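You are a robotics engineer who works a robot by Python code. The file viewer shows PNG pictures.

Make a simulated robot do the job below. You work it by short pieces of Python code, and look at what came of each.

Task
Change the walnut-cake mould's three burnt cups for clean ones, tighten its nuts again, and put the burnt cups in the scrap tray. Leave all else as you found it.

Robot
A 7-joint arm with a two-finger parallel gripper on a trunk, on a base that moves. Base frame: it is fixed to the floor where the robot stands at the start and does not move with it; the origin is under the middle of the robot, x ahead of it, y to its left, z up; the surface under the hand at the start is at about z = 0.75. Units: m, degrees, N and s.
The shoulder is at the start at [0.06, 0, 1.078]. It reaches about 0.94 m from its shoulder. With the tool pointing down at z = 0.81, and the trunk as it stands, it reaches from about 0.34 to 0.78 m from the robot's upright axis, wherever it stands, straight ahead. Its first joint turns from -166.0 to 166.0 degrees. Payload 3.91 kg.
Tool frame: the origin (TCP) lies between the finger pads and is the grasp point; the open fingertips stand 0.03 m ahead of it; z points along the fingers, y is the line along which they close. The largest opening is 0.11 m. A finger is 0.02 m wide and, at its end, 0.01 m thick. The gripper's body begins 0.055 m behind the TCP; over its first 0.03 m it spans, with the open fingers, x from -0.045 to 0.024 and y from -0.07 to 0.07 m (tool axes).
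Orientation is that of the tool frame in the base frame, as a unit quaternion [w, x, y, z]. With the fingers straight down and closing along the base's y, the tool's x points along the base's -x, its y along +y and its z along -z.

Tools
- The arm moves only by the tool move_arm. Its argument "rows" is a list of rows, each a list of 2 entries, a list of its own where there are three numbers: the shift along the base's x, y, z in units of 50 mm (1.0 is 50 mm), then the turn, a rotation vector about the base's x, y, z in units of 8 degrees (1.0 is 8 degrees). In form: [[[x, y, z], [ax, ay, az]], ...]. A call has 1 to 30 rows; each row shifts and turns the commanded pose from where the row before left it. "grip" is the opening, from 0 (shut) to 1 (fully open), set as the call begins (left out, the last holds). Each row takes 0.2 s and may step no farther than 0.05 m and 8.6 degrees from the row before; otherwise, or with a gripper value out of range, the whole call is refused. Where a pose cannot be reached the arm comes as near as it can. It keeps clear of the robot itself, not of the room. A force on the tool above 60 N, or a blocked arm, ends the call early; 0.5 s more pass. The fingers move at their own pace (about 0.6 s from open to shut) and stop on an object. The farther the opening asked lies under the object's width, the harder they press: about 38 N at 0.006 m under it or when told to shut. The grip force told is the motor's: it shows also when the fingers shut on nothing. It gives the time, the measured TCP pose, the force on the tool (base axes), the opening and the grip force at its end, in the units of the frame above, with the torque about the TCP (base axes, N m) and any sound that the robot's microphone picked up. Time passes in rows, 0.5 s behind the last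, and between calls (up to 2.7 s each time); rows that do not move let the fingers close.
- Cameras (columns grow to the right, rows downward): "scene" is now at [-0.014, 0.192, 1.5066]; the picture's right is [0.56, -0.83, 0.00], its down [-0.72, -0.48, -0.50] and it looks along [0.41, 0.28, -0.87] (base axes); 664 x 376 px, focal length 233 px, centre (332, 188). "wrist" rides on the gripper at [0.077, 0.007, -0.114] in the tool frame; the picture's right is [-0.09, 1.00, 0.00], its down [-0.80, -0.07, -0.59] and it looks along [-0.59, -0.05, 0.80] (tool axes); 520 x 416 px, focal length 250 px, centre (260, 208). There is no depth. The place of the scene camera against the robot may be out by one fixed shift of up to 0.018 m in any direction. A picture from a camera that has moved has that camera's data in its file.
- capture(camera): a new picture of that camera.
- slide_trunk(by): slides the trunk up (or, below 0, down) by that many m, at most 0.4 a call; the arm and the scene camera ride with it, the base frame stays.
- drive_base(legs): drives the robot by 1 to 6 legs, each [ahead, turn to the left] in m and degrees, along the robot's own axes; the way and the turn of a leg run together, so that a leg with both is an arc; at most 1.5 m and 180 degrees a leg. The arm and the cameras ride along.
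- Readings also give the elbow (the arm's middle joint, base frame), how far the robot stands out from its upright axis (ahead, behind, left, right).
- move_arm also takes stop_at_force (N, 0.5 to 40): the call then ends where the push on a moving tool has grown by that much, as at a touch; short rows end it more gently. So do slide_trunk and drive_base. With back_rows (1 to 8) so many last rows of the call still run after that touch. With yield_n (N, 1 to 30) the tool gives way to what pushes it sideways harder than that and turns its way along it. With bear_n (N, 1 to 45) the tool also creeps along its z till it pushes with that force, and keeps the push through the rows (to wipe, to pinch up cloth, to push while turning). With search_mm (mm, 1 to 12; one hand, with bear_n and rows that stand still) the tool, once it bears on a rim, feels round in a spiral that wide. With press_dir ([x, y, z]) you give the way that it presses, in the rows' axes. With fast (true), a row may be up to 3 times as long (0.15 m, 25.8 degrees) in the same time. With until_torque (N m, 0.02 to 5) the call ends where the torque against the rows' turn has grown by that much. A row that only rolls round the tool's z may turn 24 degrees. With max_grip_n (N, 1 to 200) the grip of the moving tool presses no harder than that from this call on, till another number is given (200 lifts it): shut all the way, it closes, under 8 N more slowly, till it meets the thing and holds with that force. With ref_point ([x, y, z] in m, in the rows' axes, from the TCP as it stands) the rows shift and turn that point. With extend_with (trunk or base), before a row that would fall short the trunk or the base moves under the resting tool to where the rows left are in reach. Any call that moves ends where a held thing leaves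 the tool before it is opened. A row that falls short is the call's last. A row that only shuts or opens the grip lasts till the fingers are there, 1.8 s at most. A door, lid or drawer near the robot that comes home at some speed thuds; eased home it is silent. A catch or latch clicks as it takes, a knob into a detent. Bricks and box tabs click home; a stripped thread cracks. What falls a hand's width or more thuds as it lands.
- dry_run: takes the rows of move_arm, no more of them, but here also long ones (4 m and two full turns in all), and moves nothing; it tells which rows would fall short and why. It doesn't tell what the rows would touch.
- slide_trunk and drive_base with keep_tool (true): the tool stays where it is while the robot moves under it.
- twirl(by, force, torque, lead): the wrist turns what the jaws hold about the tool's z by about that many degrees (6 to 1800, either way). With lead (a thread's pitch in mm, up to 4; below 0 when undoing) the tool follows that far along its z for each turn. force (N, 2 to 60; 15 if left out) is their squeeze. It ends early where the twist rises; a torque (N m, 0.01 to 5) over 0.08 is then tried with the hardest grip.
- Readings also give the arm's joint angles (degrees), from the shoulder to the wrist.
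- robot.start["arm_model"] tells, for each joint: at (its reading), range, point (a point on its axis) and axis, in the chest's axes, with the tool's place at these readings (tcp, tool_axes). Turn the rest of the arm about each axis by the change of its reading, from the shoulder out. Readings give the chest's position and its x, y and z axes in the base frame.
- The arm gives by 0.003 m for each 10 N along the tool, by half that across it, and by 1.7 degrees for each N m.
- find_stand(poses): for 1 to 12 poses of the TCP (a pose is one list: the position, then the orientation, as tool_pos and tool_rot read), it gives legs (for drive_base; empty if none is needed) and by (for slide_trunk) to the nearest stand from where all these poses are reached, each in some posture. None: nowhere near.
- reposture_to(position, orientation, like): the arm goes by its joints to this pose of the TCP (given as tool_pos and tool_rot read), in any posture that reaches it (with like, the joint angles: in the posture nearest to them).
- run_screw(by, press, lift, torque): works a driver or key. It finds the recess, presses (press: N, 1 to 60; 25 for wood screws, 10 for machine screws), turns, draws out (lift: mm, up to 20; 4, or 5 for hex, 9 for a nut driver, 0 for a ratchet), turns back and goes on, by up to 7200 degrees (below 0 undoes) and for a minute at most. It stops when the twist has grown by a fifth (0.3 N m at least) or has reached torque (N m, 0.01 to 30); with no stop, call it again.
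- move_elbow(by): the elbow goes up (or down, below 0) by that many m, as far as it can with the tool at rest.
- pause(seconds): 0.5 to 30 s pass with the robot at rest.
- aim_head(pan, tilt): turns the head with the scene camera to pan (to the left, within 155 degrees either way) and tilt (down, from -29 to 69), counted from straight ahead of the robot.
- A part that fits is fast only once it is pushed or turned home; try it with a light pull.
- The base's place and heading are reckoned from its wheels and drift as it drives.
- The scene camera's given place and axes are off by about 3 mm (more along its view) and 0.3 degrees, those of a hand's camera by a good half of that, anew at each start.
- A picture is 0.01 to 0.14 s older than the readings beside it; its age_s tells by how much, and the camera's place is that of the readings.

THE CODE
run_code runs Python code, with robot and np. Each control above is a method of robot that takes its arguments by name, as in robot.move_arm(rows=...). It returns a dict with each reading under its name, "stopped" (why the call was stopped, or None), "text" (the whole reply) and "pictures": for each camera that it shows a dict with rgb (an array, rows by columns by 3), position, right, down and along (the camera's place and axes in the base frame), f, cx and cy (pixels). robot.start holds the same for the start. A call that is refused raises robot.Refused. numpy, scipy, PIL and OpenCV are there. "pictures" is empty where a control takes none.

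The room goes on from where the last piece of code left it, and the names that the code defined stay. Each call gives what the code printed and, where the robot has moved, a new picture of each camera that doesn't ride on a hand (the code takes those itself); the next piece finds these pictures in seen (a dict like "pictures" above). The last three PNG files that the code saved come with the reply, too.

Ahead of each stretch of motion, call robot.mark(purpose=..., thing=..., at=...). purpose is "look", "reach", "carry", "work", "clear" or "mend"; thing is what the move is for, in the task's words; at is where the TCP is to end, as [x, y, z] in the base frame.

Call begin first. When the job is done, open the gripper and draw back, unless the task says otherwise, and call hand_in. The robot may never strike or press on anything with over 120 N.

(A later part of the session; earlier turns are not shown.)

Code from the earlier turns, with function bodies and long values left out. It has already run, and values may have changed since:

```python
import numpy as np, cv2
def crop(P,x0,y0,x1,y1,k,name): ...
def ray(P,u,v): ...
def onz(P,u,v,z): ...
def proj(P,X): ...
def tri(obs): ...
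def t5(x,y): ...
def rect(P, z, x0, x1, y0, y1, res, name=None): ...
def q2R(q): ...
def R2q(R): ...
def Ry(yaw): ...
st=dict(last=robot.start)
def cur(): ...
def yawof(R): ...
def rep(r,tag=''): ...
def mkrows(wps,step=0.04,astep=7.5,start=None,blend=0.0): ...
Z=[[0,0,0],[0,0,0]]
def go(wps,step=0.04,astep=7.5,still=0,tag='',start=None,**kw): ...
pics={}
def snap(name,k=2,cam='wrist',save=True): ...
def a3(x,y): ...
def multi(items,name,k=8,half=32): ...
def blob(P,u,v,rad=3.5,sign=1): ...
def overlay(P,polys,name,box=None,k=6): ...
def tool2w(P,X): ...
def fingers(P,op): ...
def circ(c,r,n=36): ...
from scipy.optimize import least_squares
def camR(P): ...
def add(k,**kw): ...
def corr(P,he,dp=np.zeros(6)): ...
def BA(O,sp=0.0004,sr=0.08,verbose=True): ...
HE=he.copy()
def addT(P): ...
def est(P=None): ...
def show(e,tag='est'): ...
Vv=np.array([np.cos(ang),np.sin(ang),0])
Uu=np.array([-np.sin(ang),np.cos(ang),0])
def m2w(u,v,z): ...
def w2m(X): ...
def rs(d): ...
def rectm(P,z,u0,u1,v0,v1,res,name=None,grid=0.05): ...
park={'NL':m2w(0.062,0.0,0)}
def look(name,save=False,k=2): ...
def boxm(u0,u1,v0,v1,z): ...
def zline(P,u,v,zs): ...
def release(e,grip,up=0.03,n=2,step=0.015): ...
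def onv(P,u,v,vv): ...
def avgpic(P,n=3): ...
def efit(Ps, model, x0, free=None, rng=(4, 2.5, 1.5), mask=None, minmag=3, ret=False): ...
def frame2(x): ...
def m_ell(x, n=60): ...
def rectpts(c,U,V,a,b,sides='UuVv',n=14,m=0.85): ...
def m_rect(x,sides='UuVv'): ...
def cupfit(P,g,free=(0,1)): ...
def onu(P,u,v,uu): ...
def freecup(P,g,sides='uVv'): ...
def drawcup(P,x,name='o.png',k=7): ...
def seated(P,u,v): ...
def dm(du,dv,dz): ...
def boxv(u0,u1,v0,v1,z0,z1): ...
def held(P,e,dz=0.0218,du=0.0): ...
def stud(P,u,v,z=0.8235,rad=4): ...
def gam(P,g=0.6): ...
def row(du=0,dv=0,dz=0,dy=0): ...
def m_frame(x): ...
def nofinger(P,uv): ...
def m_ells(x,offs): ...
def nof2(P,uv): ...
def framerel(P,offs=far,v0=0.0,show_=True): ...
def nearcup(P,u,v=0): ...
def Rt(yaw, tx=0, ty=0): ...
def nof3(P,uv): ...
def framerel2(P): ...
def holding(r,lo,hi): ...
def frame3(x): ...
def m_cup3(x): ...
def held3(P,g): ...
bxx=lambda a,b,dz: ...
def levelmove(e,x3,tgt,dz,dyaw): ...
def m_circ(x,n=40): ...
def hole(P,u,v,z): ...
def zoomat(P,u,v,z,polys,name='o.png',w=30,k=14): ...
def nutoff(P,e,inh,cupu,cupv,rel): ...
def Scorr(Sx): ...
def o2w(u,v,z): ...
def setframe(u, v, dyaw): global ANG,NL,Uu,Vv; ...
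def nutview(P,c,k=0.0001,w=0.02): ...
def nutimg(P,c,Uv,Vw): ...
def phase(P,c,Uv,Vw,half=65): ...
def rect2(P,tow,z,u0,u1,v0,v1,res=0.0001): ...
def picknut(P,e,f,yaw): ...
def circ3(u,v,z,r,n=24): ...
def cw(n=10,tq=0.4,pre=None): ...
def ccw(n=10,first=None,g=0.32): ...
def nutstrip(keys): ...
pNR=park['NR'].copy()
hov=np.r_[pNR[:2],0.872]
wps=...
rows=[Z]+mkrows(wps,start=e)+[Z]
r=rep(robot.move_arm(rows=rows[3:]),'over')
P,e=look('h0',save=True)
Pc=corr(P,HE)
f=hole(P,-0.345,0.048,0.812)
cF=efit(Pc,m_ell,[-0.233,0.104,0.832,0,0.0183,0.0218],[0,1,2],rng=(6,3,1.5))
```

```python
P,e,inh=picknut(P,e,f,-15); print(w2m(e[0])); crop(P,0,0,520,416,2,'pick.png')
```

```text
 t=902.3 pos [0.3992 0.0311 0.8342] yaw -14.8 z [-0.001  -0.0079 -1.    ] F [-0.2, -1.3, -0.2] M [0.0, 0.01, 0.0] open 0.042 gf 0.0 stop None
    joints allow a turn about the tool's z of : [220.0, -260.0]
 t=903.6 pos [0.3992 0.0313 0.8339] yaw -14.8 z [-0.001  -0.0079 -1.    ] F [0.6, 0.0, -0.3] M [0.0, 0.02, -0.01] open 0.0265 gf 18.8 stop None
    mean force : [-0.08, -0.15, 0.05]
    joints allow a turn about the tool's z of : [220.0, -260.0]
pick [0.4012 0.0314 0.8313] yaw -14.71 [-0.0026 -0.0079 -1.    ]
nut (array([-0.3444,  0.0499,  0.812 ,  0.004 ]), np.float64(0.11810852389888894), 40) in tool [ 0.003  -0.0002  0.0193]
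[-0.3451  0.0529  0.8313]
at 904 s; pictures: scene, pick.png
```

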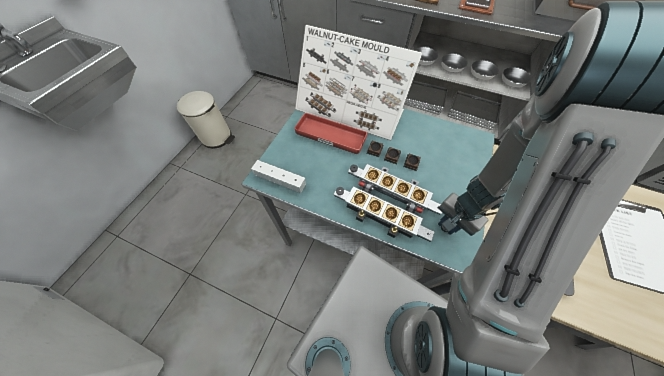

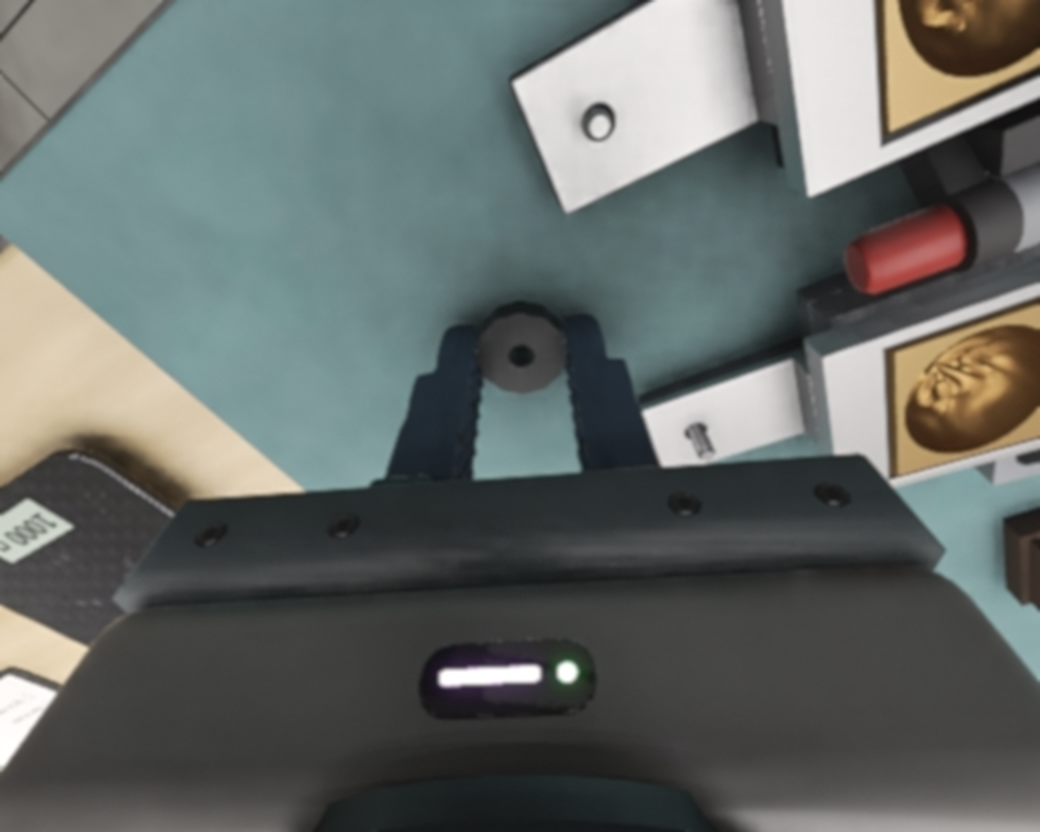

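```python
P0=pics['h0']; Pc0=corr(P0,HE); Pc=corr(P,HE)
def subcorner(P,x,y,w=4):
    g=cv2.cvtColor(P['rgb'],cv2.COLOR_RGB2GRAY).astype(np.float32)
    c=np.array([[[x-.5,y-.5]]],np.float32); cv2.cornerSubPix(g,c,(w,w),(-1,-1),(3,50,1e-3)); return c[0,0]+.5
pairs=[((514,98),(511,80),0.8105),((559,197),(568,213),0.8105),((739,177),(808,196),0.834),((791,132),(885,142),0.833),((816,297),(889,350),0.833)]
X=[];U=[]
for a,b,z in pairs:
    a_=subcorner(P0,a[0]/2,a[1]/2,3); b_=subcorner(P,b[0]/2,b[1]/2,3)
    X.append(onz(Pc0,*a_,z)); U.append(b_); print(a_*2,b_*2,w2m(X[-1]),w2m(onz(Pc,*b_,z)))
X.append(m2w(*stud(P0,-0.3016,0.0011))); U.append(proj(Pc,m2w(*stud(P,-0.3016,0.0011))))
X.append(m2w(-0.3444,0.0504,0.812)); U.append(proj(Pc,m2w(-0.3444,0.0499,0.812)))
X=np.array(X);U=np.array(U)
for fr in (3,6):
    s=least_squares(lambda d:(proj(corr(P,HE,np.r_[d,np.zeros(6-fr)]),X)-U).ravel(),np.zeros(fr),loss='soft_l1',f_scale=0.4,x_scale='jac'); print(s.x*1000,np.round(s.fun,1))
```

```text
[514.5478  98.3458] [512.6534  81.839 ] [-0.3153 -0.0141  0.8105] [-0.3164 -0.0139  0.8105]
[558.2432 198.4813] [566.2077 212.7295] [-0.3153  0.0176  0.8105] [-0.3162  0.0174  0.8105]
[740.6893 179.011 ] [808.5518 197.2676] [-0.2664  0.031   0.834 ] [-0.2684  0.03    0.834 ]
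[791. 132.] [881.3364 146.8004] [-0.2512  0.0257  0.833 ] [-0.2537  0.0267  0.833 ]
[811.8925 297.4455] [884.0003 349.0677] [-0.253   0.0783  0.833 ] [-0.2551  0.0767  0.833 ]
[-0.6781  0.8908  2.7198] [ 0.7  0.5  0.1  0.2  0.2  0.8  0.2 -3.9 -0.6  0.  -0.4 -0.5 -0.6 -0.2]
[  -0.8261    1.4059    2.7093 -162.5259  -45.4017 -162.3003] [ 0.6  0.8  0.1  0.3  0.1  0.8  0.3 -4.1 -0.3 -0.1 -0.6 -0.4 -0.4 -0.2]
at 904 s; pictures: none, as the robot has not moved
```

```python
dp=np.r_[-0.0007,0.0009,0.0027]
e=(e[0]+dp,e[1])
inh=e[1].inv().apply(m2w(-0.3444,0.0504,0.812)-e[0]); print(inh)
Rn=Ry(-15)
sNR=np.array([-0.3016,0.0011])
tgt=m2w(*sNR,0.8280)-Rn.apply(inh+[0,0,0.0125]); print(w2m(tgt))
robot.mark(purpose='carry',thing='near right nut',at=(tgt-[0,0,0.012]).tolist())
mid=e[0]+[0,0,0.028]+0.12*(tgt-e[0])*[1,1,0]
r=go([(e[0]+[0,0,0.012],None,0.012),(mid+[0,0,0.004],None,0.02),(tgt+[0,0,0.006]-0.15*(tgt-e[0])*[1,1,0],-15,0.025),(tgt,-15,0.012)],start=e,still=1)
print(r['joint angles']); assert holding(r,0.024,0.029)
P,e=look('h1',save=True); avgpic(P); print(w2m(e[0]))
d=nutoff(P,e,inh,-0.231,0.001,(-0.0706,0.0))
```

```text
[ 0.0017 -0.0007  0.022 ]
[-0.3015  0.0029  0.8625]
 t=905.4 pos [0.3463 0.0672 0.8622] yaw -14.9 z [ 0.0005  0.004  -1.    ] F [-0.7, -0.4, -0.5] M [0.0, 0.0, -0.04] open 0.0265 gf 17.8 stop None
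    joints allow a turn about the tool's z of : [220.0, -270.0]
[-32.6, 26.9, -21.3, 145.0, 45.7, 13.6, -16.6]
h1 [0.3461 0.0688 0.8622] yaw -14.83 [ 0.0009  0.0054 -1.    ]
[-0.3027  0.0016  0.8622]
cup (array([-0.2299,  0.0007,  0.8329,  0.    ,  0.0183,  0.0218]), np.float64(0.009987528237484448), 60) nut bottom [-0.3026 -0.0002  0.8267] hole [-0.3024  0.0002] off [ 0.0021  0.0009 -0.0028]
at 905 s; pictures: scene, h1.png
```

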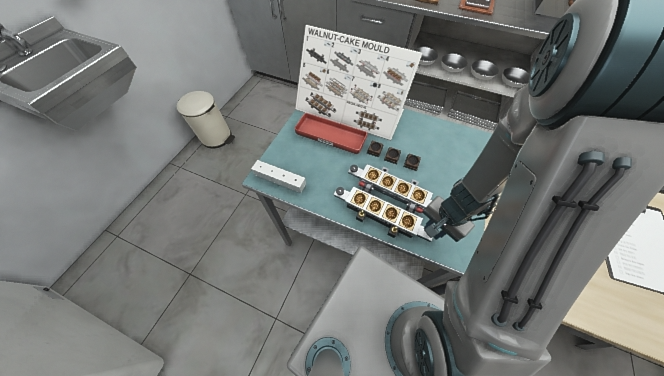

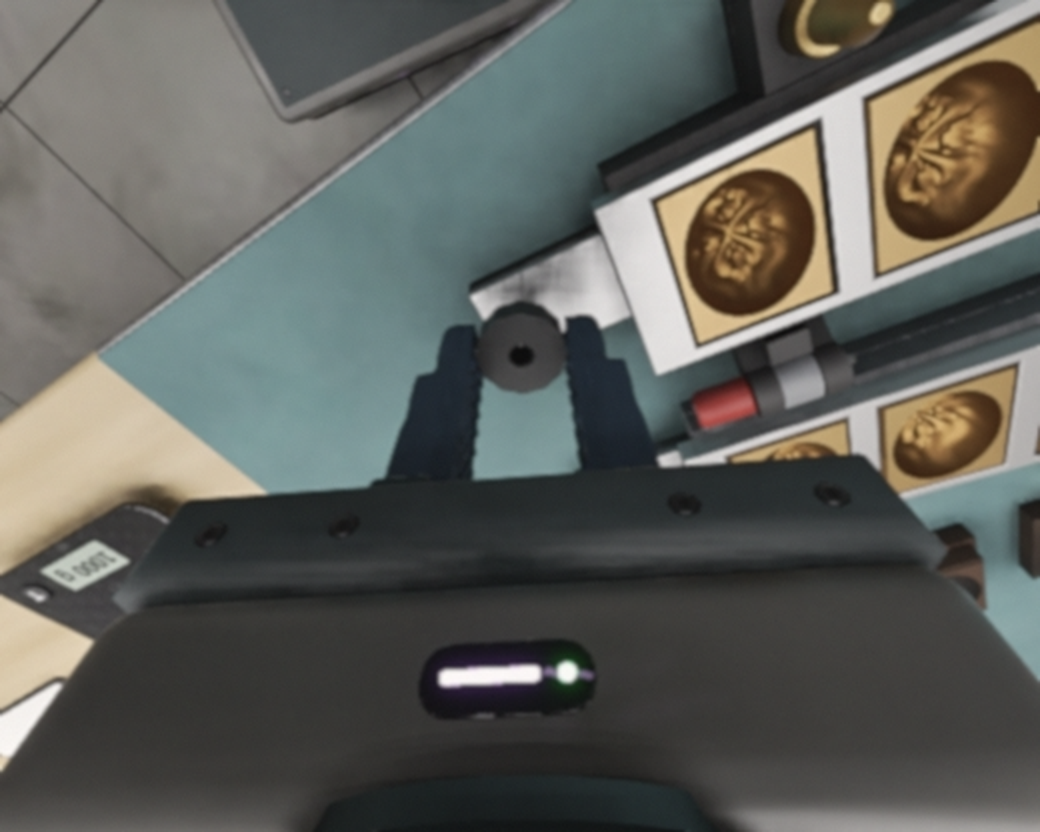

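```python
Pc=corr(P,HE)
c0=efit(Pc0,m_ell,[-0.2305,0.001,0.832,0,0.0183,0.0218],[0,1],rng=(4,2,1.5)); print('cup in h0',c0, 'rel',sNR-c0[0][:2])
c0=efit(Pc0,m_ell,c0[0],[0,1,2],rng=(2,1.5)); print('cup in h0',c0, 'rel',sNR-c0[0][:2])
a=subcorner(P,470/2,295/2,3); print(a*2,[w2m(onz(Pc,*a,z)) for z in (0.8105,0.8114)])
a=subcorner(P,659/2,374/2,3); print(a*2,[w2m(onz(Pc,*a,z)) for z in (0.834,0.8349)])
def rectpoly(u0,u1,v0,v1,z): return [m2w(u0,v0,z),m2w(u1,v0,z),m2w(u1,v1,z),m2w(u0,v1,z)]
zoomat(P,-0.3016,0.001,0.8115,[rectpoly(-0.3153,-0.27,-0.0141,0.0176,0.8114)],'o.png',w=60,k=8)
zoomat(P0,-0.3016,0.001,0.8115,[rectpoly(-0.3153,-0.27,-0.0141,0.0176,0.8105)],'o2.png',w=60,k=8)
```

```text
cup in h0 (array([-0.2293,  0.0019,  0.832 ,  0.    ,  0.0183,  0.0218]), np.float64(0.12850327656060723), 26) rel [-0.0723 -0.0008]
cup in h0 (array([-0.2304,  0.0011,  0.8344,  0.    ,  0.0183,  0.0218]), np.float64(0.005647920397822595), 25) rel [-0.0712 -0.    ]
[470.3117 294.8933] [array([-0.3149, -0.0146,  0.8105]), array([-0.3146, -0.0149,  0.8114])]
[657.2641 375.3327] [array([-0.2659,  0.0297,  0.834 ]), array([-0.266 ,  0.0291,  0.8349])]
at 905 s; pictures: o.png, o2.png
```

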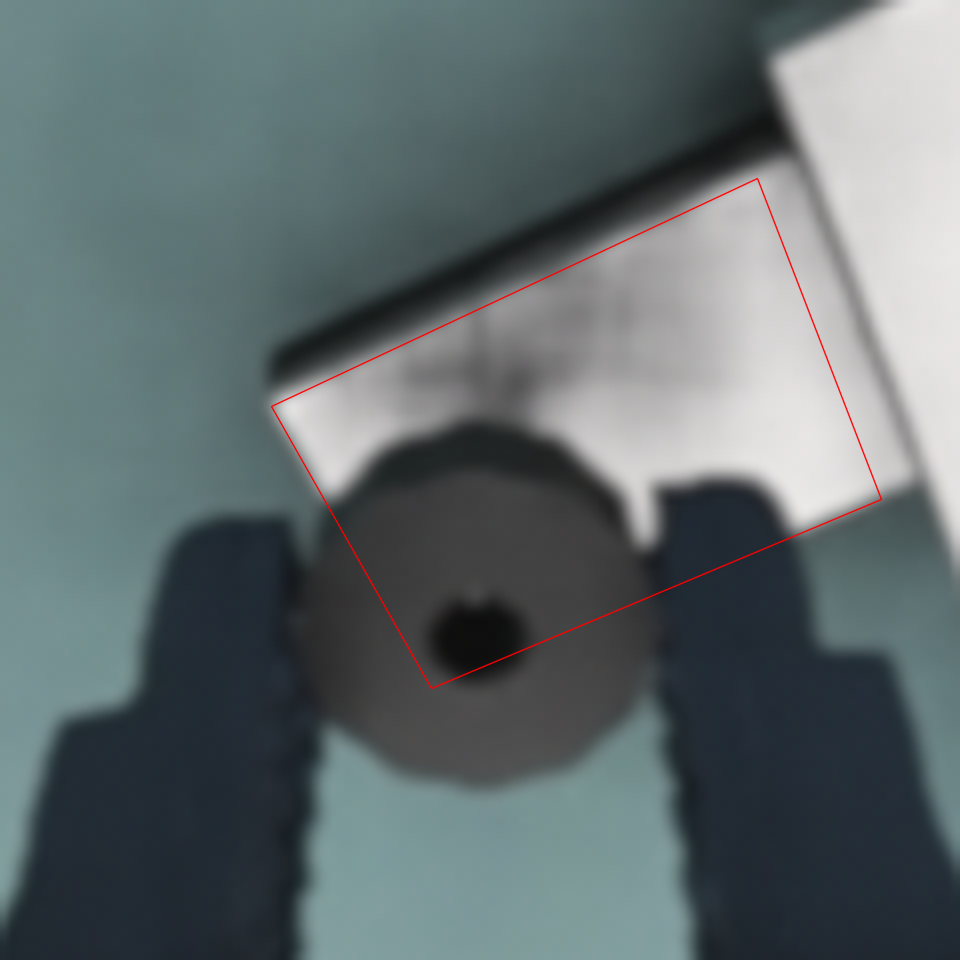

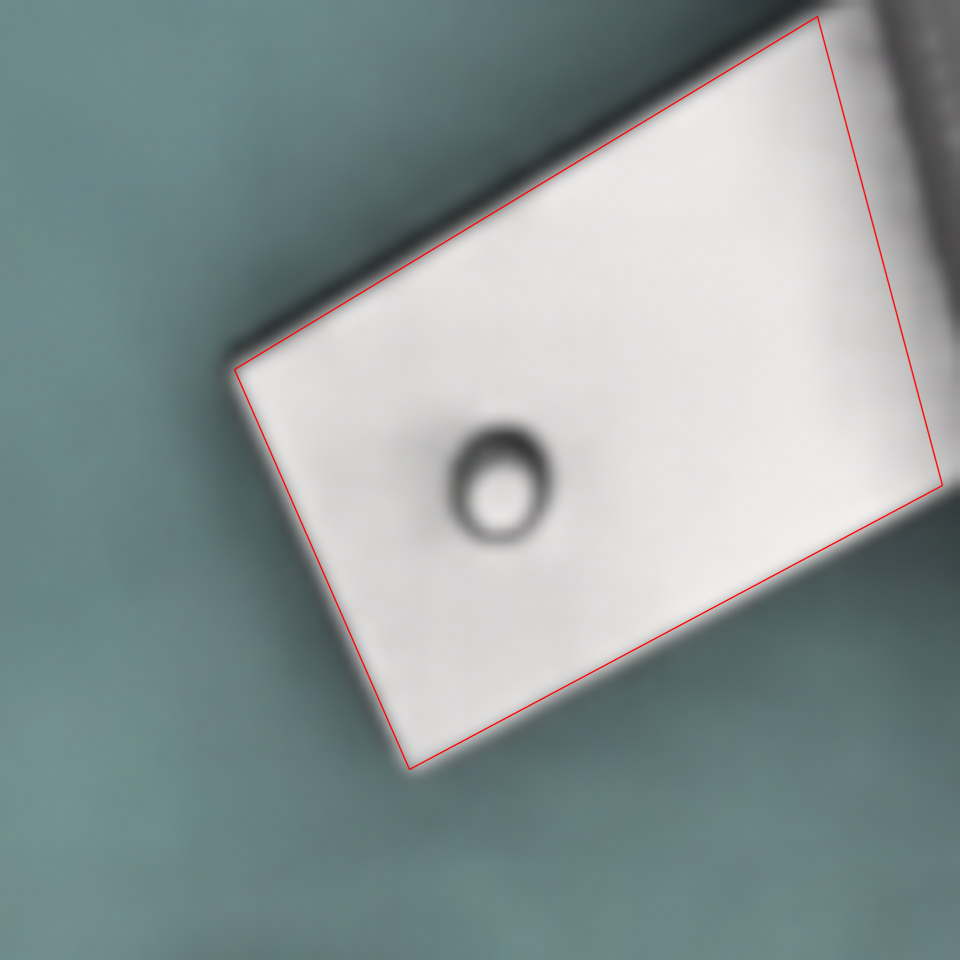

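```python
r=rep(robot.move_arm(rows=[row(0.0011,0.0006,-0.001)]))
r=rep(robot.move_arm(rows=[Z]*14,bear_n=3.5))
P,e=look('h2',save=False); avgpic(P); print(w2m(e[0]))
d=nutoff(P,e,inh,-0.230,0.001,(-0.0712,0.0))
```

```text
t=906.0 pos [0.3463 0.0687 0.8603] yaw -14.9 z [ 0.0005  0.004  -1.    ] F [0.1, 0.3, -0.5] M [0.01, 0.0, 0.04] open 0.0265 gf 18.4 stop None
    joints allow a turn about the tool's z of : [220.0, -270.0]
 t=909.1 pos [0.3477 0.0688 0.8503] yaw -14.8 z [ 0.0042  0.0015 -1.    ] F [2.7, -0.7, 0.5] M [-0.04, -0.06, -0.03] open 0.0265 gf 18.5 stop None
    mean force : [0.81, -0.6, -0.11]
    joints allow a turn about the tool's z of : [220.0, -270.0]
h2 [0.3491 0.0691 0.8501] yaw -14.79 [ 0.0039  0.0033 -1.    ]
[-0.3027  0.0046  0.8501]
cup (array([-0.2308,  0.0023,  0.8327,  0.    ,  0.0183,  0.0218]), np.float64(0.004924456237595657), 60) nut bottom [-0.3027  0.0029  0.8146] hole [-0.3024  0.0032] off [ 0.0007 -0.0006  0.0091]
at 909 s; pictures: scene
```

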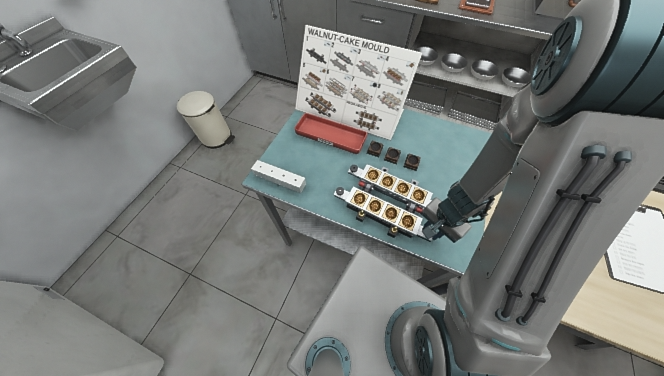

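```python
robot.mark(purpose='work',thing='near right nut',at=m2w(-0.302,0.002,0.844).tolist())
rp=e[1].apply(inh); rp[2]=0
print(robot.dry_run(rows=[row(dy=-24)]*6)['text'])
r=rep(robot.move_arm(rows=[Z]*2+[row(dy=-22)]*6+[Z],bear_n=3,ref_point=rp.tolist(),until_torque=0.3))
print(r['joint angles'],r['elbow'])
P,e=look('h3',save=True); avgpic(P); print(w2m(e[0]), w2m(e[0]+e[1].apply(inh)))
```

```text
every row is in reach
 t=911.4 pos [0.343  0.0691 0.8492] yaw -147.5 z [-0.0014 -0.0025 -1.    ] F [-1.9, 2.3, 1.1] M [-0.02, -0.06, 0.04] open 0.0257 gf 17.8 stop None
    joints allow a turn about the tool's z of : [90.0, -360.0]
[-51.5, 36.0, -41.8, 145.1, 74.9, 23.9, 89.5] [0.2332, 0.1773, 1.3695]
h3 [0.3449 0.0681 0.8475] yaw -147.45 [-0.0011 -0.0022 -1.    ]
[-0.3033  0.0003  0.8475] [-0.302   0.0015  0.8254]
at 911 s; pictures: scene, h3.png
```

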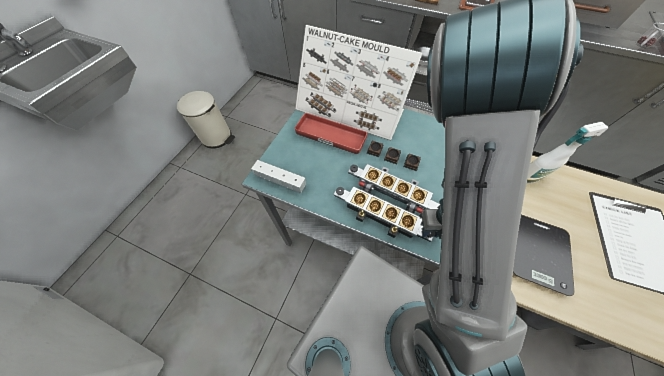

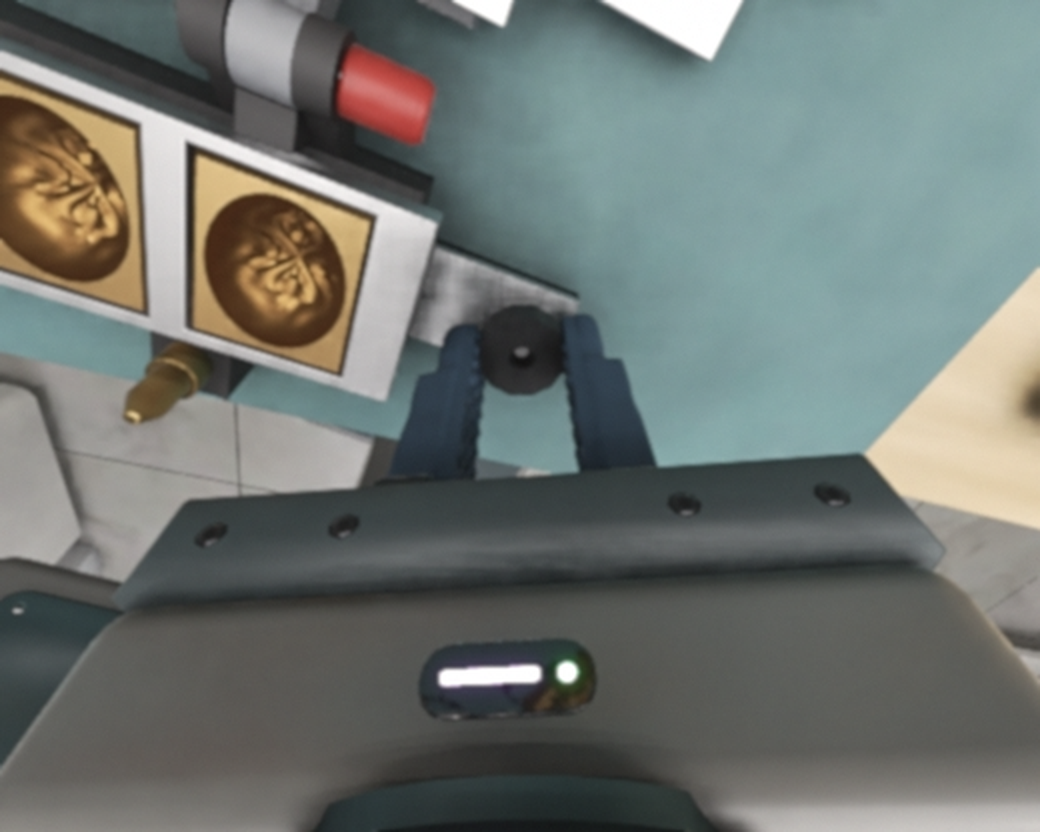

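```python
rows=[Z]+[row(0.0013,0.0011,-0.004,8)]+[row(dy=24)]*10
print(robot.dry_run(rows=rows)['text'])
r=rep(robot.move_arm(rows=rows,grip=0.32,stop_at_force=8))
print(r['joint angles'],r['elbow'])
P,e=look('h4',save=True); avgpic(P); print(w2m(e[0]))
h=hole(P,-0.302,0.0015,0.8275); print(h, e[1].inv().apply(m2w(*h[0][:3])-e[0]))
```

```text
every row is in reach
 t=914.3 pos [0.3442 0.0684 0.8434] yaw 101.0 z [-0.0072  0.0007 -1.    ] F [0.6, -1.0, -0.5] M [0.03, -0.03, 0.0] open 0.0356 gf 0.1 stop None
    joints allow a turn about the tool's z of : [330.0, -160.0]
[-11.3, 28.9, 2.5, 144.6, -8.5, 6.9, -79.2] [0.2706, 0.0436, 1.3942]
h4 [0.3449 0.0703 0.8438] yaw 101.07 [-0.0071  0.0028 -1.    ]
[-0.3011  0.0006  0.8438]
(array([-0.3005,  0.0015,  0.8275,  0.0025]), np.float64(0.3493731899179245), 35) [-0.0004 -0.0011  0.0163]
at 914 s; pictures: scene, h4.png
```

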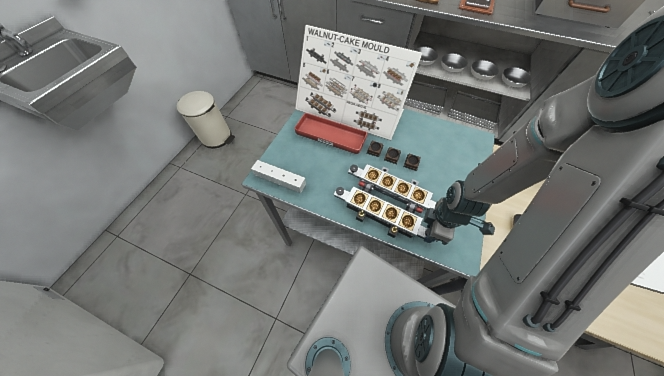

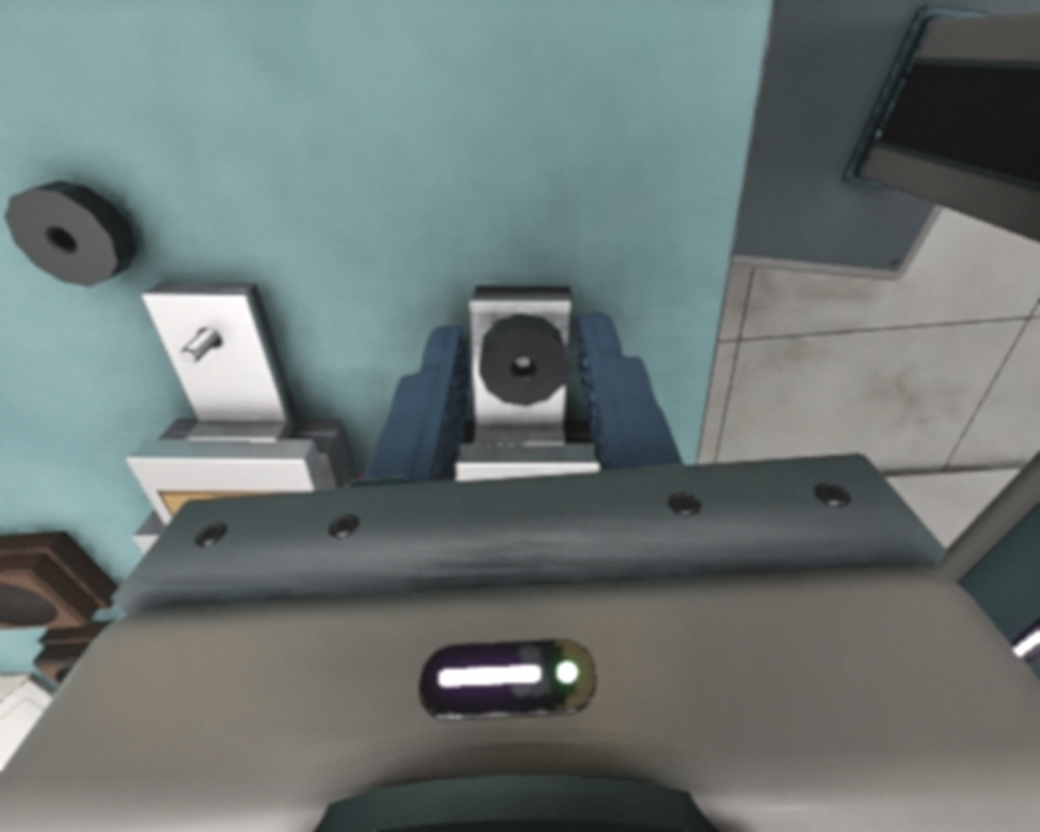

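```python
tot=132
for i in range(5):
    if i:
        r=ccw()
        if r['stopped']: break
    y0=yawof(cur()[1])
    r=cw()
    tot+=(y0-yawof(cur()[1]))%360
    print('total',tot,r['joint angles'])
    if r['stopped'] or np.hypot(*r['contact_force'][:2])>8: break
P,e=look('h5',save=True); print(w2m(e[0]))
```

```text
cw t=917.3 pos [0.3441 0.0676 0.8448] yaw -139.5 z [ 0.0002 -0.0063 -1.    ] F [-3.3, 0.9, 0.3] M [-0.06, -0.03, 0.04] open 0.0269 gf 38.1 stop None
    joints allow a turn about the tool's z of : [90.0, -360.0]
total 372.53941569391463 [-50.4, 36.4, -40.2, 144.8, 75.8, 23.0, 81.0]
back t=920.2 pos [0.3448 0.0699 0.8441] yaw 101.4 z [-0.0059  0.0023 -1.    ] F [0.1, 0.2, 1.1] M [0.01, 0.0, 0.01] open 0.0349 gf 0.1 stop None
    joints allow a turn about the tool's z of : [330.0, -160.0]
cw t=923.1 pos [0.3434 0.0684 0.8421] yaw -139.1 z [-0.0005 -0.0044 -1.    ] F [-2.4, -1.4, -1.2] M [0.01, 0.0, 0.03] open 0.0251 gf 38.3 stop None
    joints allow a turn about the tool's z of : [90.0, -360.0]
total 613.0386691548257 [-50.6, 36.6, -40.4, 144.8, 75.8, 23.1, 80.7]
back t=926.1 pos [0.3447 0.0684 0.8443] yaw 101.2 z [-0.0013 -0.0015 -1.    ] F [0.8, -0.1, 0.2] M [-0.01, 0.02, 0.01] open 0.0353 gf 0.1 stop None
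    joints allow a turn about the tool's z of : [330.0, -160.0]
cw t=929.4 pos [0.3441 0.0706 0.8426] yaw -139.1 z [ 0.0026 -0.0012 -1.    ] F [-1.4, 0.1, 0.4] M [0.03, -0.01, 0.01] open 0.0265 gf 37.4 stop None
    joints allow a turn about the tool's z of : [90.0, -360.0]
total 853.3769217711517 [-50.6, 36.4, -40.5, 144.9, 76.5, 23.3, 79.8]
back t=933.0 pos [0.3437 0.0701 0.8431] yaw 100.9 z [-0.0034  0.0054 -1.    ] F [-0.2, -0.5, -0.7] M [-0.04, 0.01, 0.0] open 0.0355 gf 0.0 stop None
    joints allow a turn about the tool's z of : [330.0, -160.0]
cw t=935.9 pos [0.3438 0.0705 0.8426] yaw -139.3 z [ 0.0026 -0.0012 -1.    ] F [-1.7, -0.4, 0.9] M [0.06, 0.01, -0.03] open 0.0265 gf 37.5 stop None
    joints allow a turn about the tool's z of : [90.0, -360.0]
total 1093.4996324683618 [-50.4, 36.4, -40.3, 145.0, 77.2, 23.1, 79.3]
back t=938.6 pos [0.3437 0.0686 0.8422] yaw 101.4 z [-0.0059  0.0023 -1.    ] F [0.9, 0.4, 0.7] M [-0.02, -0.01, 0.02] open 0.0346 gf 0.0 stop None
    joints allow a turn about the tool's z of : [330.0, -160.0]
cw t=941.5 pos [0.3444 0.0692 0.8426] yaw -139.4 z [ 0.007  -0.0017 -1.    ] F [-0.7, 4.1, -0.8] M [-0.08, 0.04, 0.01] open 0.0249 gf 38.0 stop None
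    joints allow a turn about the tool's z of : [90.0, -360.0]
total 1334.3412836508767 [-51.3, 37.1, -41.2, 144.9, 78.3, 23.8, 78.6]
h5 [0.3458 0.0679 0.8415] yaw -139.41 [ 0.0038 -0.0024 -1.    ]
[-0.3036  0.0012  0.8415]
at 942 s; pictures: scene, h5.png
```

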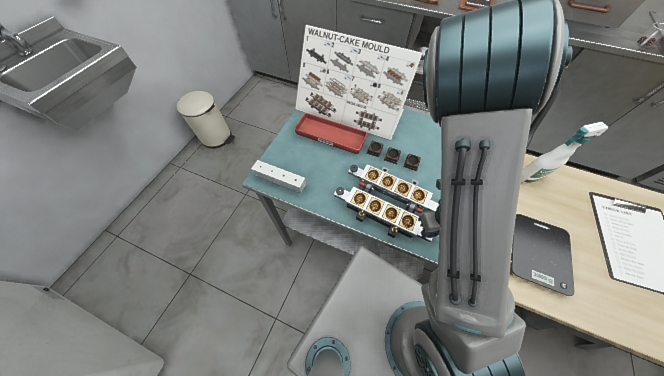

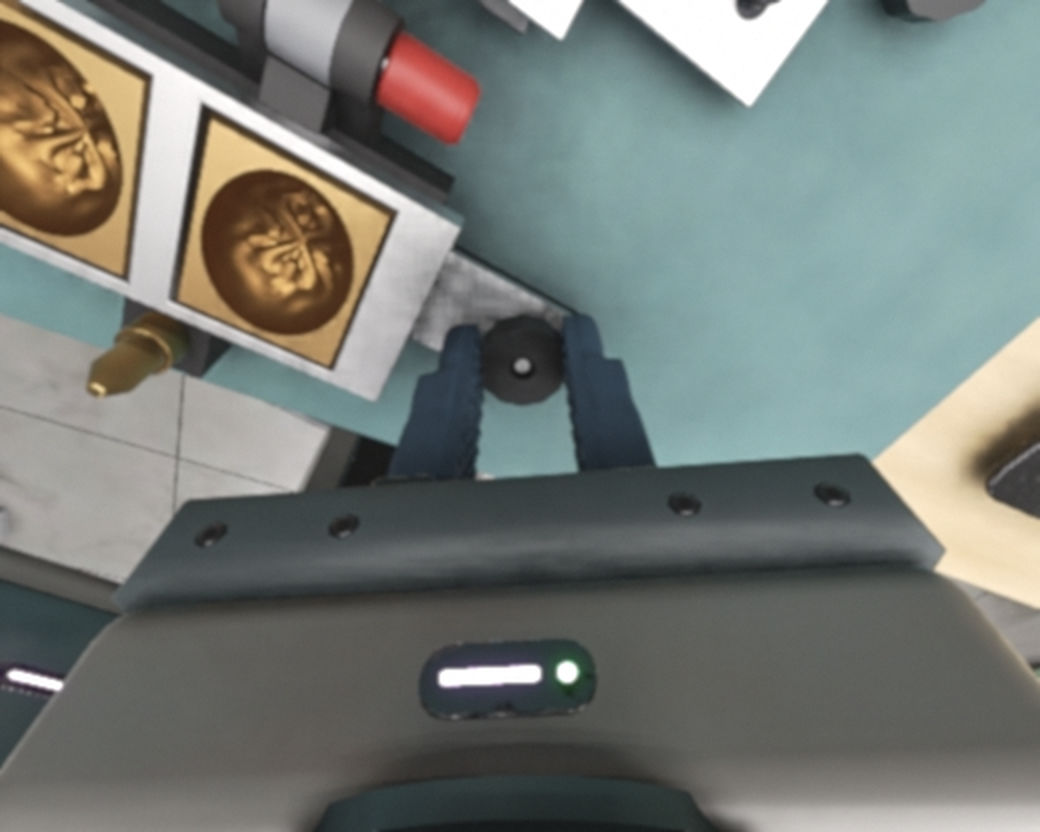

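```python
crop(P,160,0,260,85,10,'o.png')
r=ccw(11)
y0=yawof(cur()[1])
r=rep(robot.move_arm(rows=[Z]+[row(dy=-24)]*6+[row(dy=-8)]*18,grip=0.0,max_grip_n=200,until_torque=0.45,stop_at_force=12),'cw')
tot+=(y0-yawof(cur()[1]))%360; print(tot)
P,e=look('h6',save=True); avgpic(P); print(w2m(e[0]))
```

```text
back t=944.6 pos [0.3455 0.0684 0.8435] yaw 125.1 z [-0.0062  0.001  -1.    ] F [-0.1, -0.5, 0.5] M [0.01, -0.03, 0.02] open 0.0352 gf 0.0 stop None
    joints allow a turn about the tool's z of : [360.0, -130.0]
cw t=951.5 pos [0.3446 0.0692 0.8432] yaw -125.9 z [ 0.0036 -0.0071 -1.    ] F [1.0, -0.3, 0.0] M [0.03, 0.01, 0.05] open 0.0253 gf 37.7 stop stopped in row 21: the torque grew by the amount asked; the commanded pose is now the measured one
    joints allow a turn about the tool's z of : [110.0, -360.0]
    stopped in row 21 : the torque grew by the amount asked; the commanded pose is now the measured one
1585.3136337068975
h6 [0.3441 0.069  0.8423] yaw -125.85 [ 0.0017 -0.0055 -1.    ]
[-0.3023 -0.0004  0.8423]
at 952 s; pictures: scene, o.png, h6.png
```

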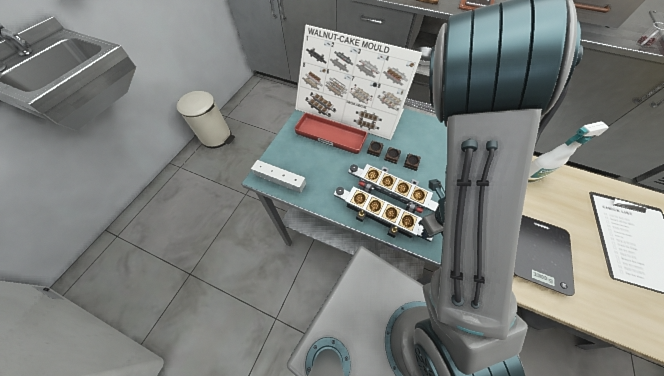

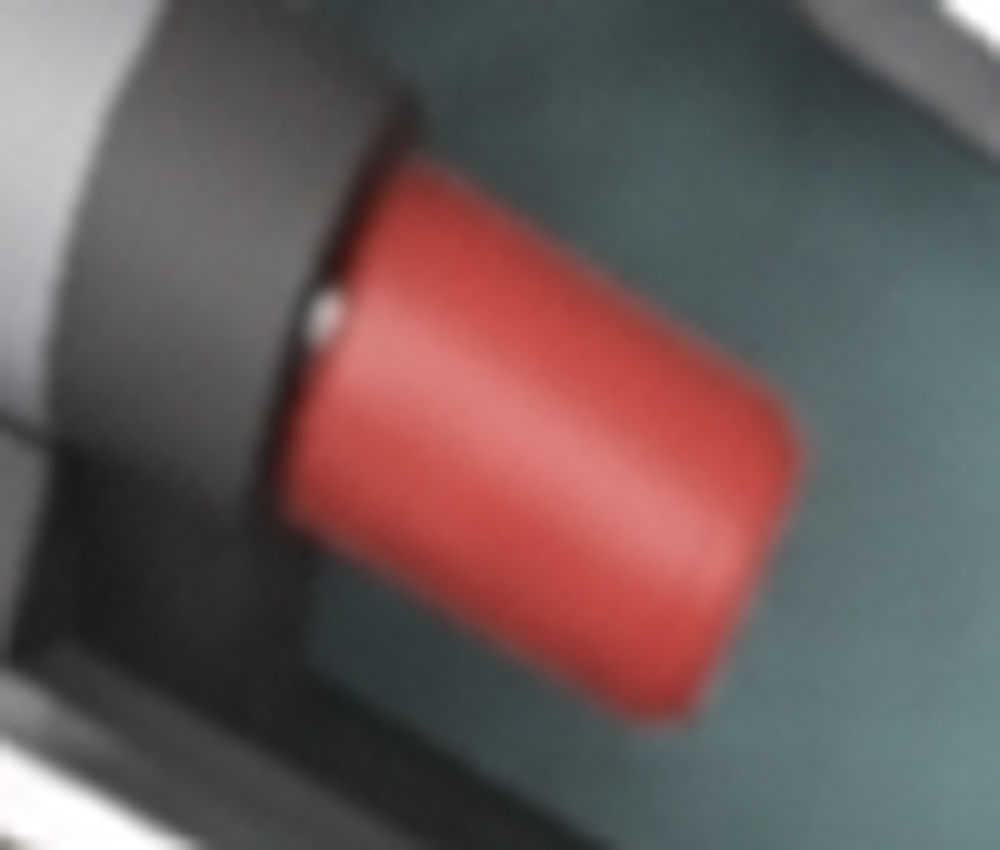

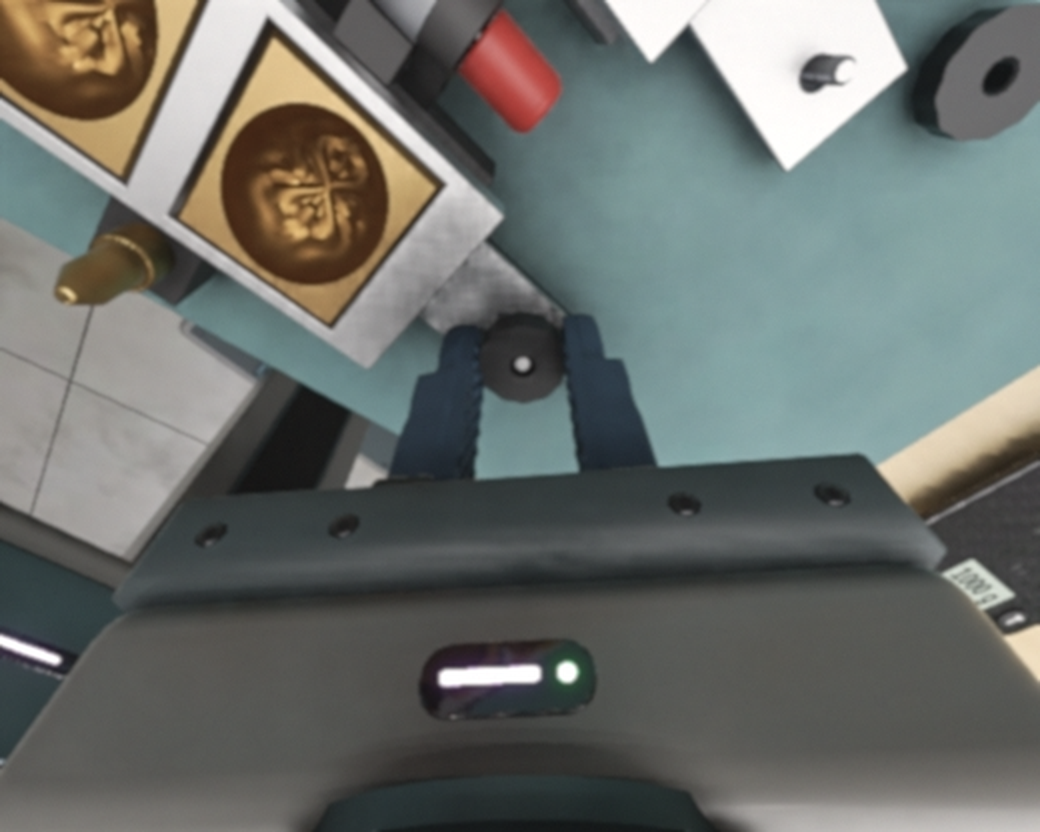

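```python
print('phase',[phase(P,m2w(-0.302,0.001,0.8235),Uu,Vv,half=h_) for h_ in (30,40,50)])
r=rep(robot.move_arm(rows=[row(dy=-2.5)]*8+[Z],stop_at_force=12),'cw')
P,e=look('h7',save=False); avgpic(P); print(w2m(e[0])); print('phase',[phase(P,m2w(-0.302,0.001,0.8235),Uu,Vv,half=h_) for h_ in (30,40,50)])
nutstrip(['h5','h6','h7'])
```

```text
phase [(np.float64(15.6), np.float64(0.24)), (np.float64(15.7), np.float64(0.23)), (np.float64(15.7), np.float64(0.21))]
cw t=953.5 pos [0.3447 0.0692 0.8432] yaw -145.2 z [-0.0001 -0.0063 -1.    ] F [0.7, -4.0, -0.1] M [0.11, 0.07, 0.48] open 0.0253 gf 37.8 stop None
    joints allow a turn about the tool's z of : [90.0, -360.0]
h7 [0.3452 0.0683 0.8436] yaw -145.04 [ 0.0001 -0.0078 -1.    ]
[-0.3031  0.0006  0.8436]
phase [(np.float64(26.8), np.float64(0.24)), (np.float64(26.5), np.float64(0.22)), (np.float64(26.6), np.float64(0.19))]
at 954 s; pictures: scene, o.png
```

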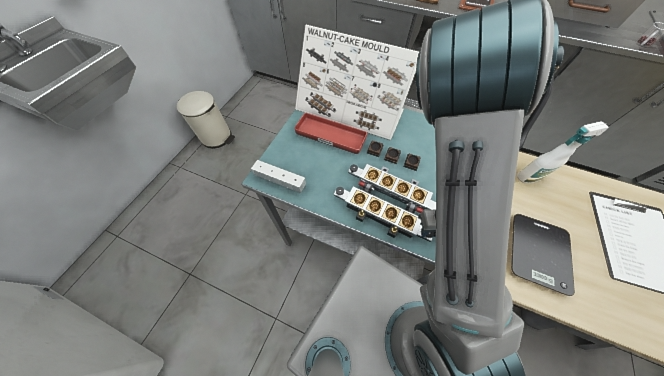

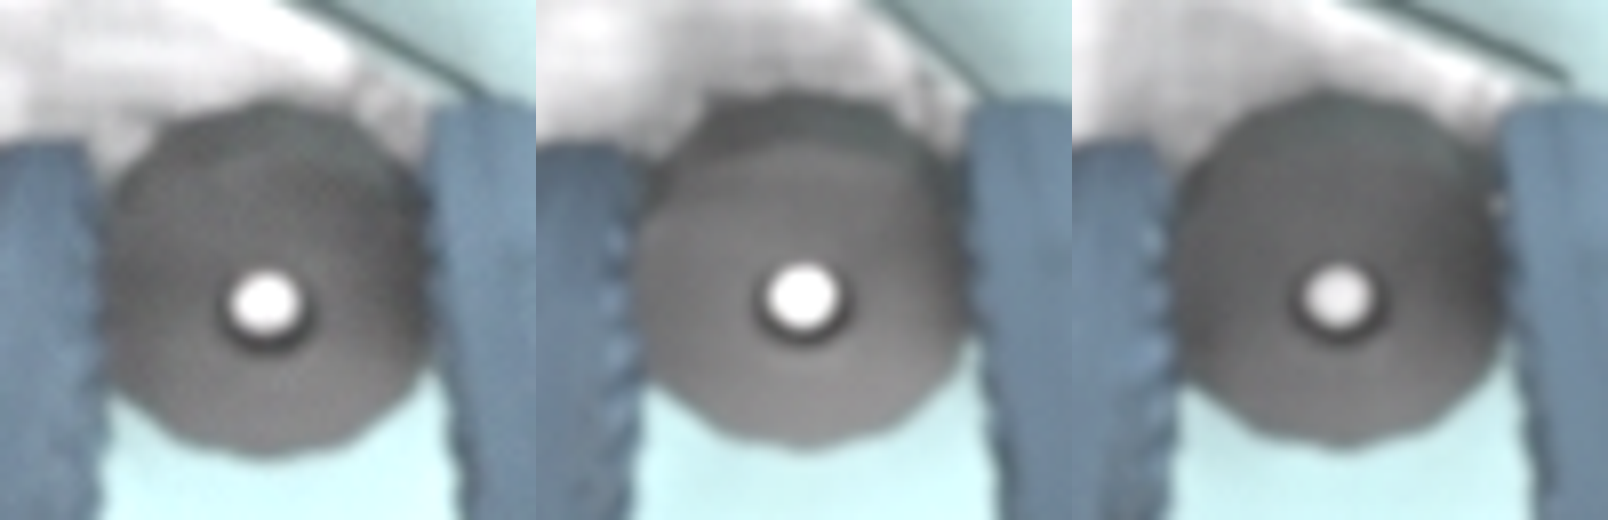

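```python
r=rep(robot.move_arm(rows=[row(dy=-2.5)]*4+[Z],stop_at_force=12),'cw')
P,e=look('h8',save=False); avgpic(P); print(w2m(e[0])); print('phase',[phase(P,m2w(-0.302,0.001,0.8235),Uu,Vv,half=h_) for h_ in (30,40,50)])
print([l for l in r['text'].split('\n') if 'sound' in l.lower() or 'heard' in l.lower()])
for k in ['h4','h6']:
    Pk=pics[k]
    try: print(k,'FR nut',hole(Pk,-0.3345,0.133,0.812))
    except Exception as ex: print(ex)
print('FR stud h6',stud(pics['h6'],-0.3016,0.105), 'NR',stud(pics['h6'],-0.302,0.001))
print(list(pics.keys()))
```

```text
cw t=954.8 pos [0.3448 0.0691 0.8432] yaw -155.0 z [-0.0026 -0.0067 -1.    ] F [-0.3, -2.2, 0.3] M [0.21, 0.04, 0.44] open 0.0256 gf 38.0 stop None
    joints allow a turn about the tool's z of : [80.0, -360.0]
h8 [0.3444 0.0688 0.8427] yaw -154.94 [-0.0033 -0.0071 -1.    ]
[-0.3026 -0.0001  0.8427]
phase [(np.float64(16.2), np.float64(0.22)), (np.float64(16.1), np.float64(0.21)), (np.float64(16.2), np.float64(0.18))]
[]
h4 FR nut (array([-0.3349,  0.1322,  0.812 ,  0.0039]), np.float64(0.12087683109416386), 40)
h6 FR nut (array([-0.3357,  0.132 ,  0.812 ,  0.004 ]), np.float64(0.014861292138473467), 40)
FR stud h6 [-0.3019  0.1062  0.8235] NR [-0.302   0.0001  0.8235]
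['A', 'B', 'C', 'W', 'D', 'E', 'F', 'G', 'H', 'I', 'J', 'K', 'L', 'M', 'N', 'O1', 'O2', 'P1', 'P2', 'P3', 'P4', 'P5', 'P6', 'P7', 'Sx', 'P8', 'Q1', 'Q2', 'Q3', 'Q4', 'Q5', 'Q6', 'R1', 'R2', 'R3', 'R4', 'R5', 'T1', 'T2', 'T3', 'T4', 'T5', 'T6', 'U1', 'U2', 'U3', 'U4', 'U5', 'U6', 'U7', 'U8', 'V1', 'V2', 'V3', 'V4', 'V5', 'V6', 'V7', 'W1', 'W2', 'W3', 'W4', 'W5', 'X1', 'X2', 'X3', 'X4', 'X5', 'Y1', 'Y2', 'Y3', 'Y4', 'Y5', 'Y6', 'Z1', 'Z2', 'Z3', 'Z4', 'Z5', 'Z2b', 'Z3b', 'Z4b', 'Z5b', 'Z6', 'a1', 'a2', 'a3', 'a4', 'a5', 'b1', 'b2', 'b3', 'b4', 'b5', 'b6', 'c1', 'pick', 'c2', 'c3', 'c4', 'c5', 'c6', 'c7', 'c8', 'S3', 'd1', 'd2', 'd3', 'd4', 'd5_0', 'd5_1', 'd5_2', 'e1', 'e2', 'f1', 'f2', 'g0', 'g1', 'g2', 'g3', 'g4', 'g5', 'g6', 'g7', 'g8', 'g9', 'g10', 'g11', 'g12', 'g13', 'g14', 'h0', 'h1', 'h2', 'h3', 'h4', 'h5', 'h6', 'h7', 'h8']
at 955 s; pictures: scene
```

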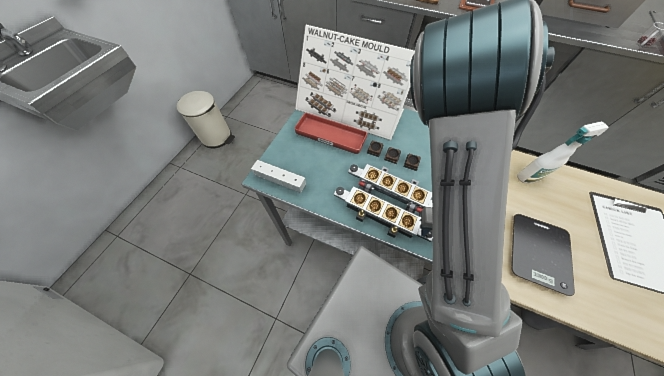

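```python
for k in ['d1','d2','d3','d4','d5_0','d5_1','d5_2','e1']:
    Pk=pics[k]; ek=est(Pk); m=w2m(ek[0])
    try: ph=[phase(Pk,m2w(m[0],m[1],0.8235),Uu,Vv,half=h_) for h_ in (40,50)]
    except Exception as ex: ph=ex
    print(k,m,round(yawof(ek[1]),1),ph)
nutstrip(['d5_0','d5_1','d5_2'])
import os,glob
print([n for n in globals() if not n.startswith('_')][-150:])
```

```text
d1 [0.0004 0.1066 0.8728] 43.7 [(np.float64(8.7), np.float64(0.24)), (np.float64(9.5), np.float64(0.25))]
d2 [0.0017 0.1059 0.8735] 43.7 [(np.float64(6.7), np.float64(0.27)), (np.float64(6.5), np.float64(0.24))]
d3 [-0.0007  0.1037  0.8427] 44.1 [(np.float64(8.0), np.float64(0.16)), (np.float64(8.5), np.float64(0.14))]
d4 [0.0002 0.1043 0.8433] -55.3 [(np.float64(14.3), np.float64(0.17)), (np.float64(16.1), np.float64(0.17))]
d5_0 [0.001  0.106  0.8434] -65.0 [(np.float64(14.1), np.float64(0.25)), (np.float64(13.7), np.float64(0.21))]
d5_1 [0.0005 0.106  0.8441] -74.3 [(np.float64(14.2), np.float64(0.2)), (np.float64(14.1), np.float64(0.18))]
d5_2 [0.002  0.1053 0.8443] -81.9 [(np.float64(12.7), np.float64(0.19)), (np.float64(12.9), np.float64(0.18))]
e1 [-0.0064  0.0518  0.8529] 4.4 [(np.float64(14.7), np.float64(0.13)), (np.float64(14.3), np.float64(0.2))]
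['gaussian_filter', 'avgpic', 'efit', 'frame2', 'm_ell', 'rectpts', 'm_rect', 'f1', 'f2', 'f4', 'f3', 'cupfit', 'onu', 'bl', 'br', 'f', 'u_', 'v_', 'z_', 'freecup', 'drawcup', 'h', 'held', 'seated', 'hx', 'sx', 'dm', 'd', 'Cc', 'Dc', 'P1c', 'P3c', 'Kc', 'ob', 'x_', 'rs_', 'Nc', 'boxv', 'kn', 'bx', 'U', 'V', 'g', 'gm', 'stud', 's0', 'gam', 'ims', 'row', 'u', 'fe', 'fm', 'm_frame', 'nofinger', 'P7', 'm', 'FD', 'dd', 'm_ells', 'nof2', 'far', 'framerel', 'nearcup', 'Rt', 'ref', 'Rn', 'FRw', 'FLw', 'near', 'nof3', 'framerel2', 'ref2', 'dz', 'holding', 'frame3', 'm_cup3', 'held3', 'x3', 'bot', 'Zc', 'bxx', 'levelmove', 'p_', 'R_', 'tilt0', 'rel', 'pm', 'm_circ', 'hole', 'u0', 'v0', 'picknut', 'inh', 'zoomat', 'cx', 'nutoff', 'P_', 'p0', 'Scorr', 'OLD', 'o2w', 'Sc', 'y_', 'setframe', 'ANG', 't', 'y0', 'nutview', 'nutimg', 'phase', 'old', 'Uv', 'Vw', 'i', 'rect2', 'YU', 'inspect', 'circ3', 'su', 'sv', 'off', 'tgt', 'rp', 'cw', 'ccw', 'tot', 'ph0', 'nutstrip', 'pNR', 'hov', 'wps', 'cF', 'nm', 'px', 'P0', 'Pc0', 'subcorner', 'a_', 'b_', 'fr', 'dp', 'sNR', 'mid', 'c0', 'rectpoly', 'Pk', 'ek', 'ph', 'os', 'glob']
at 955 s; pictures: o.png
```

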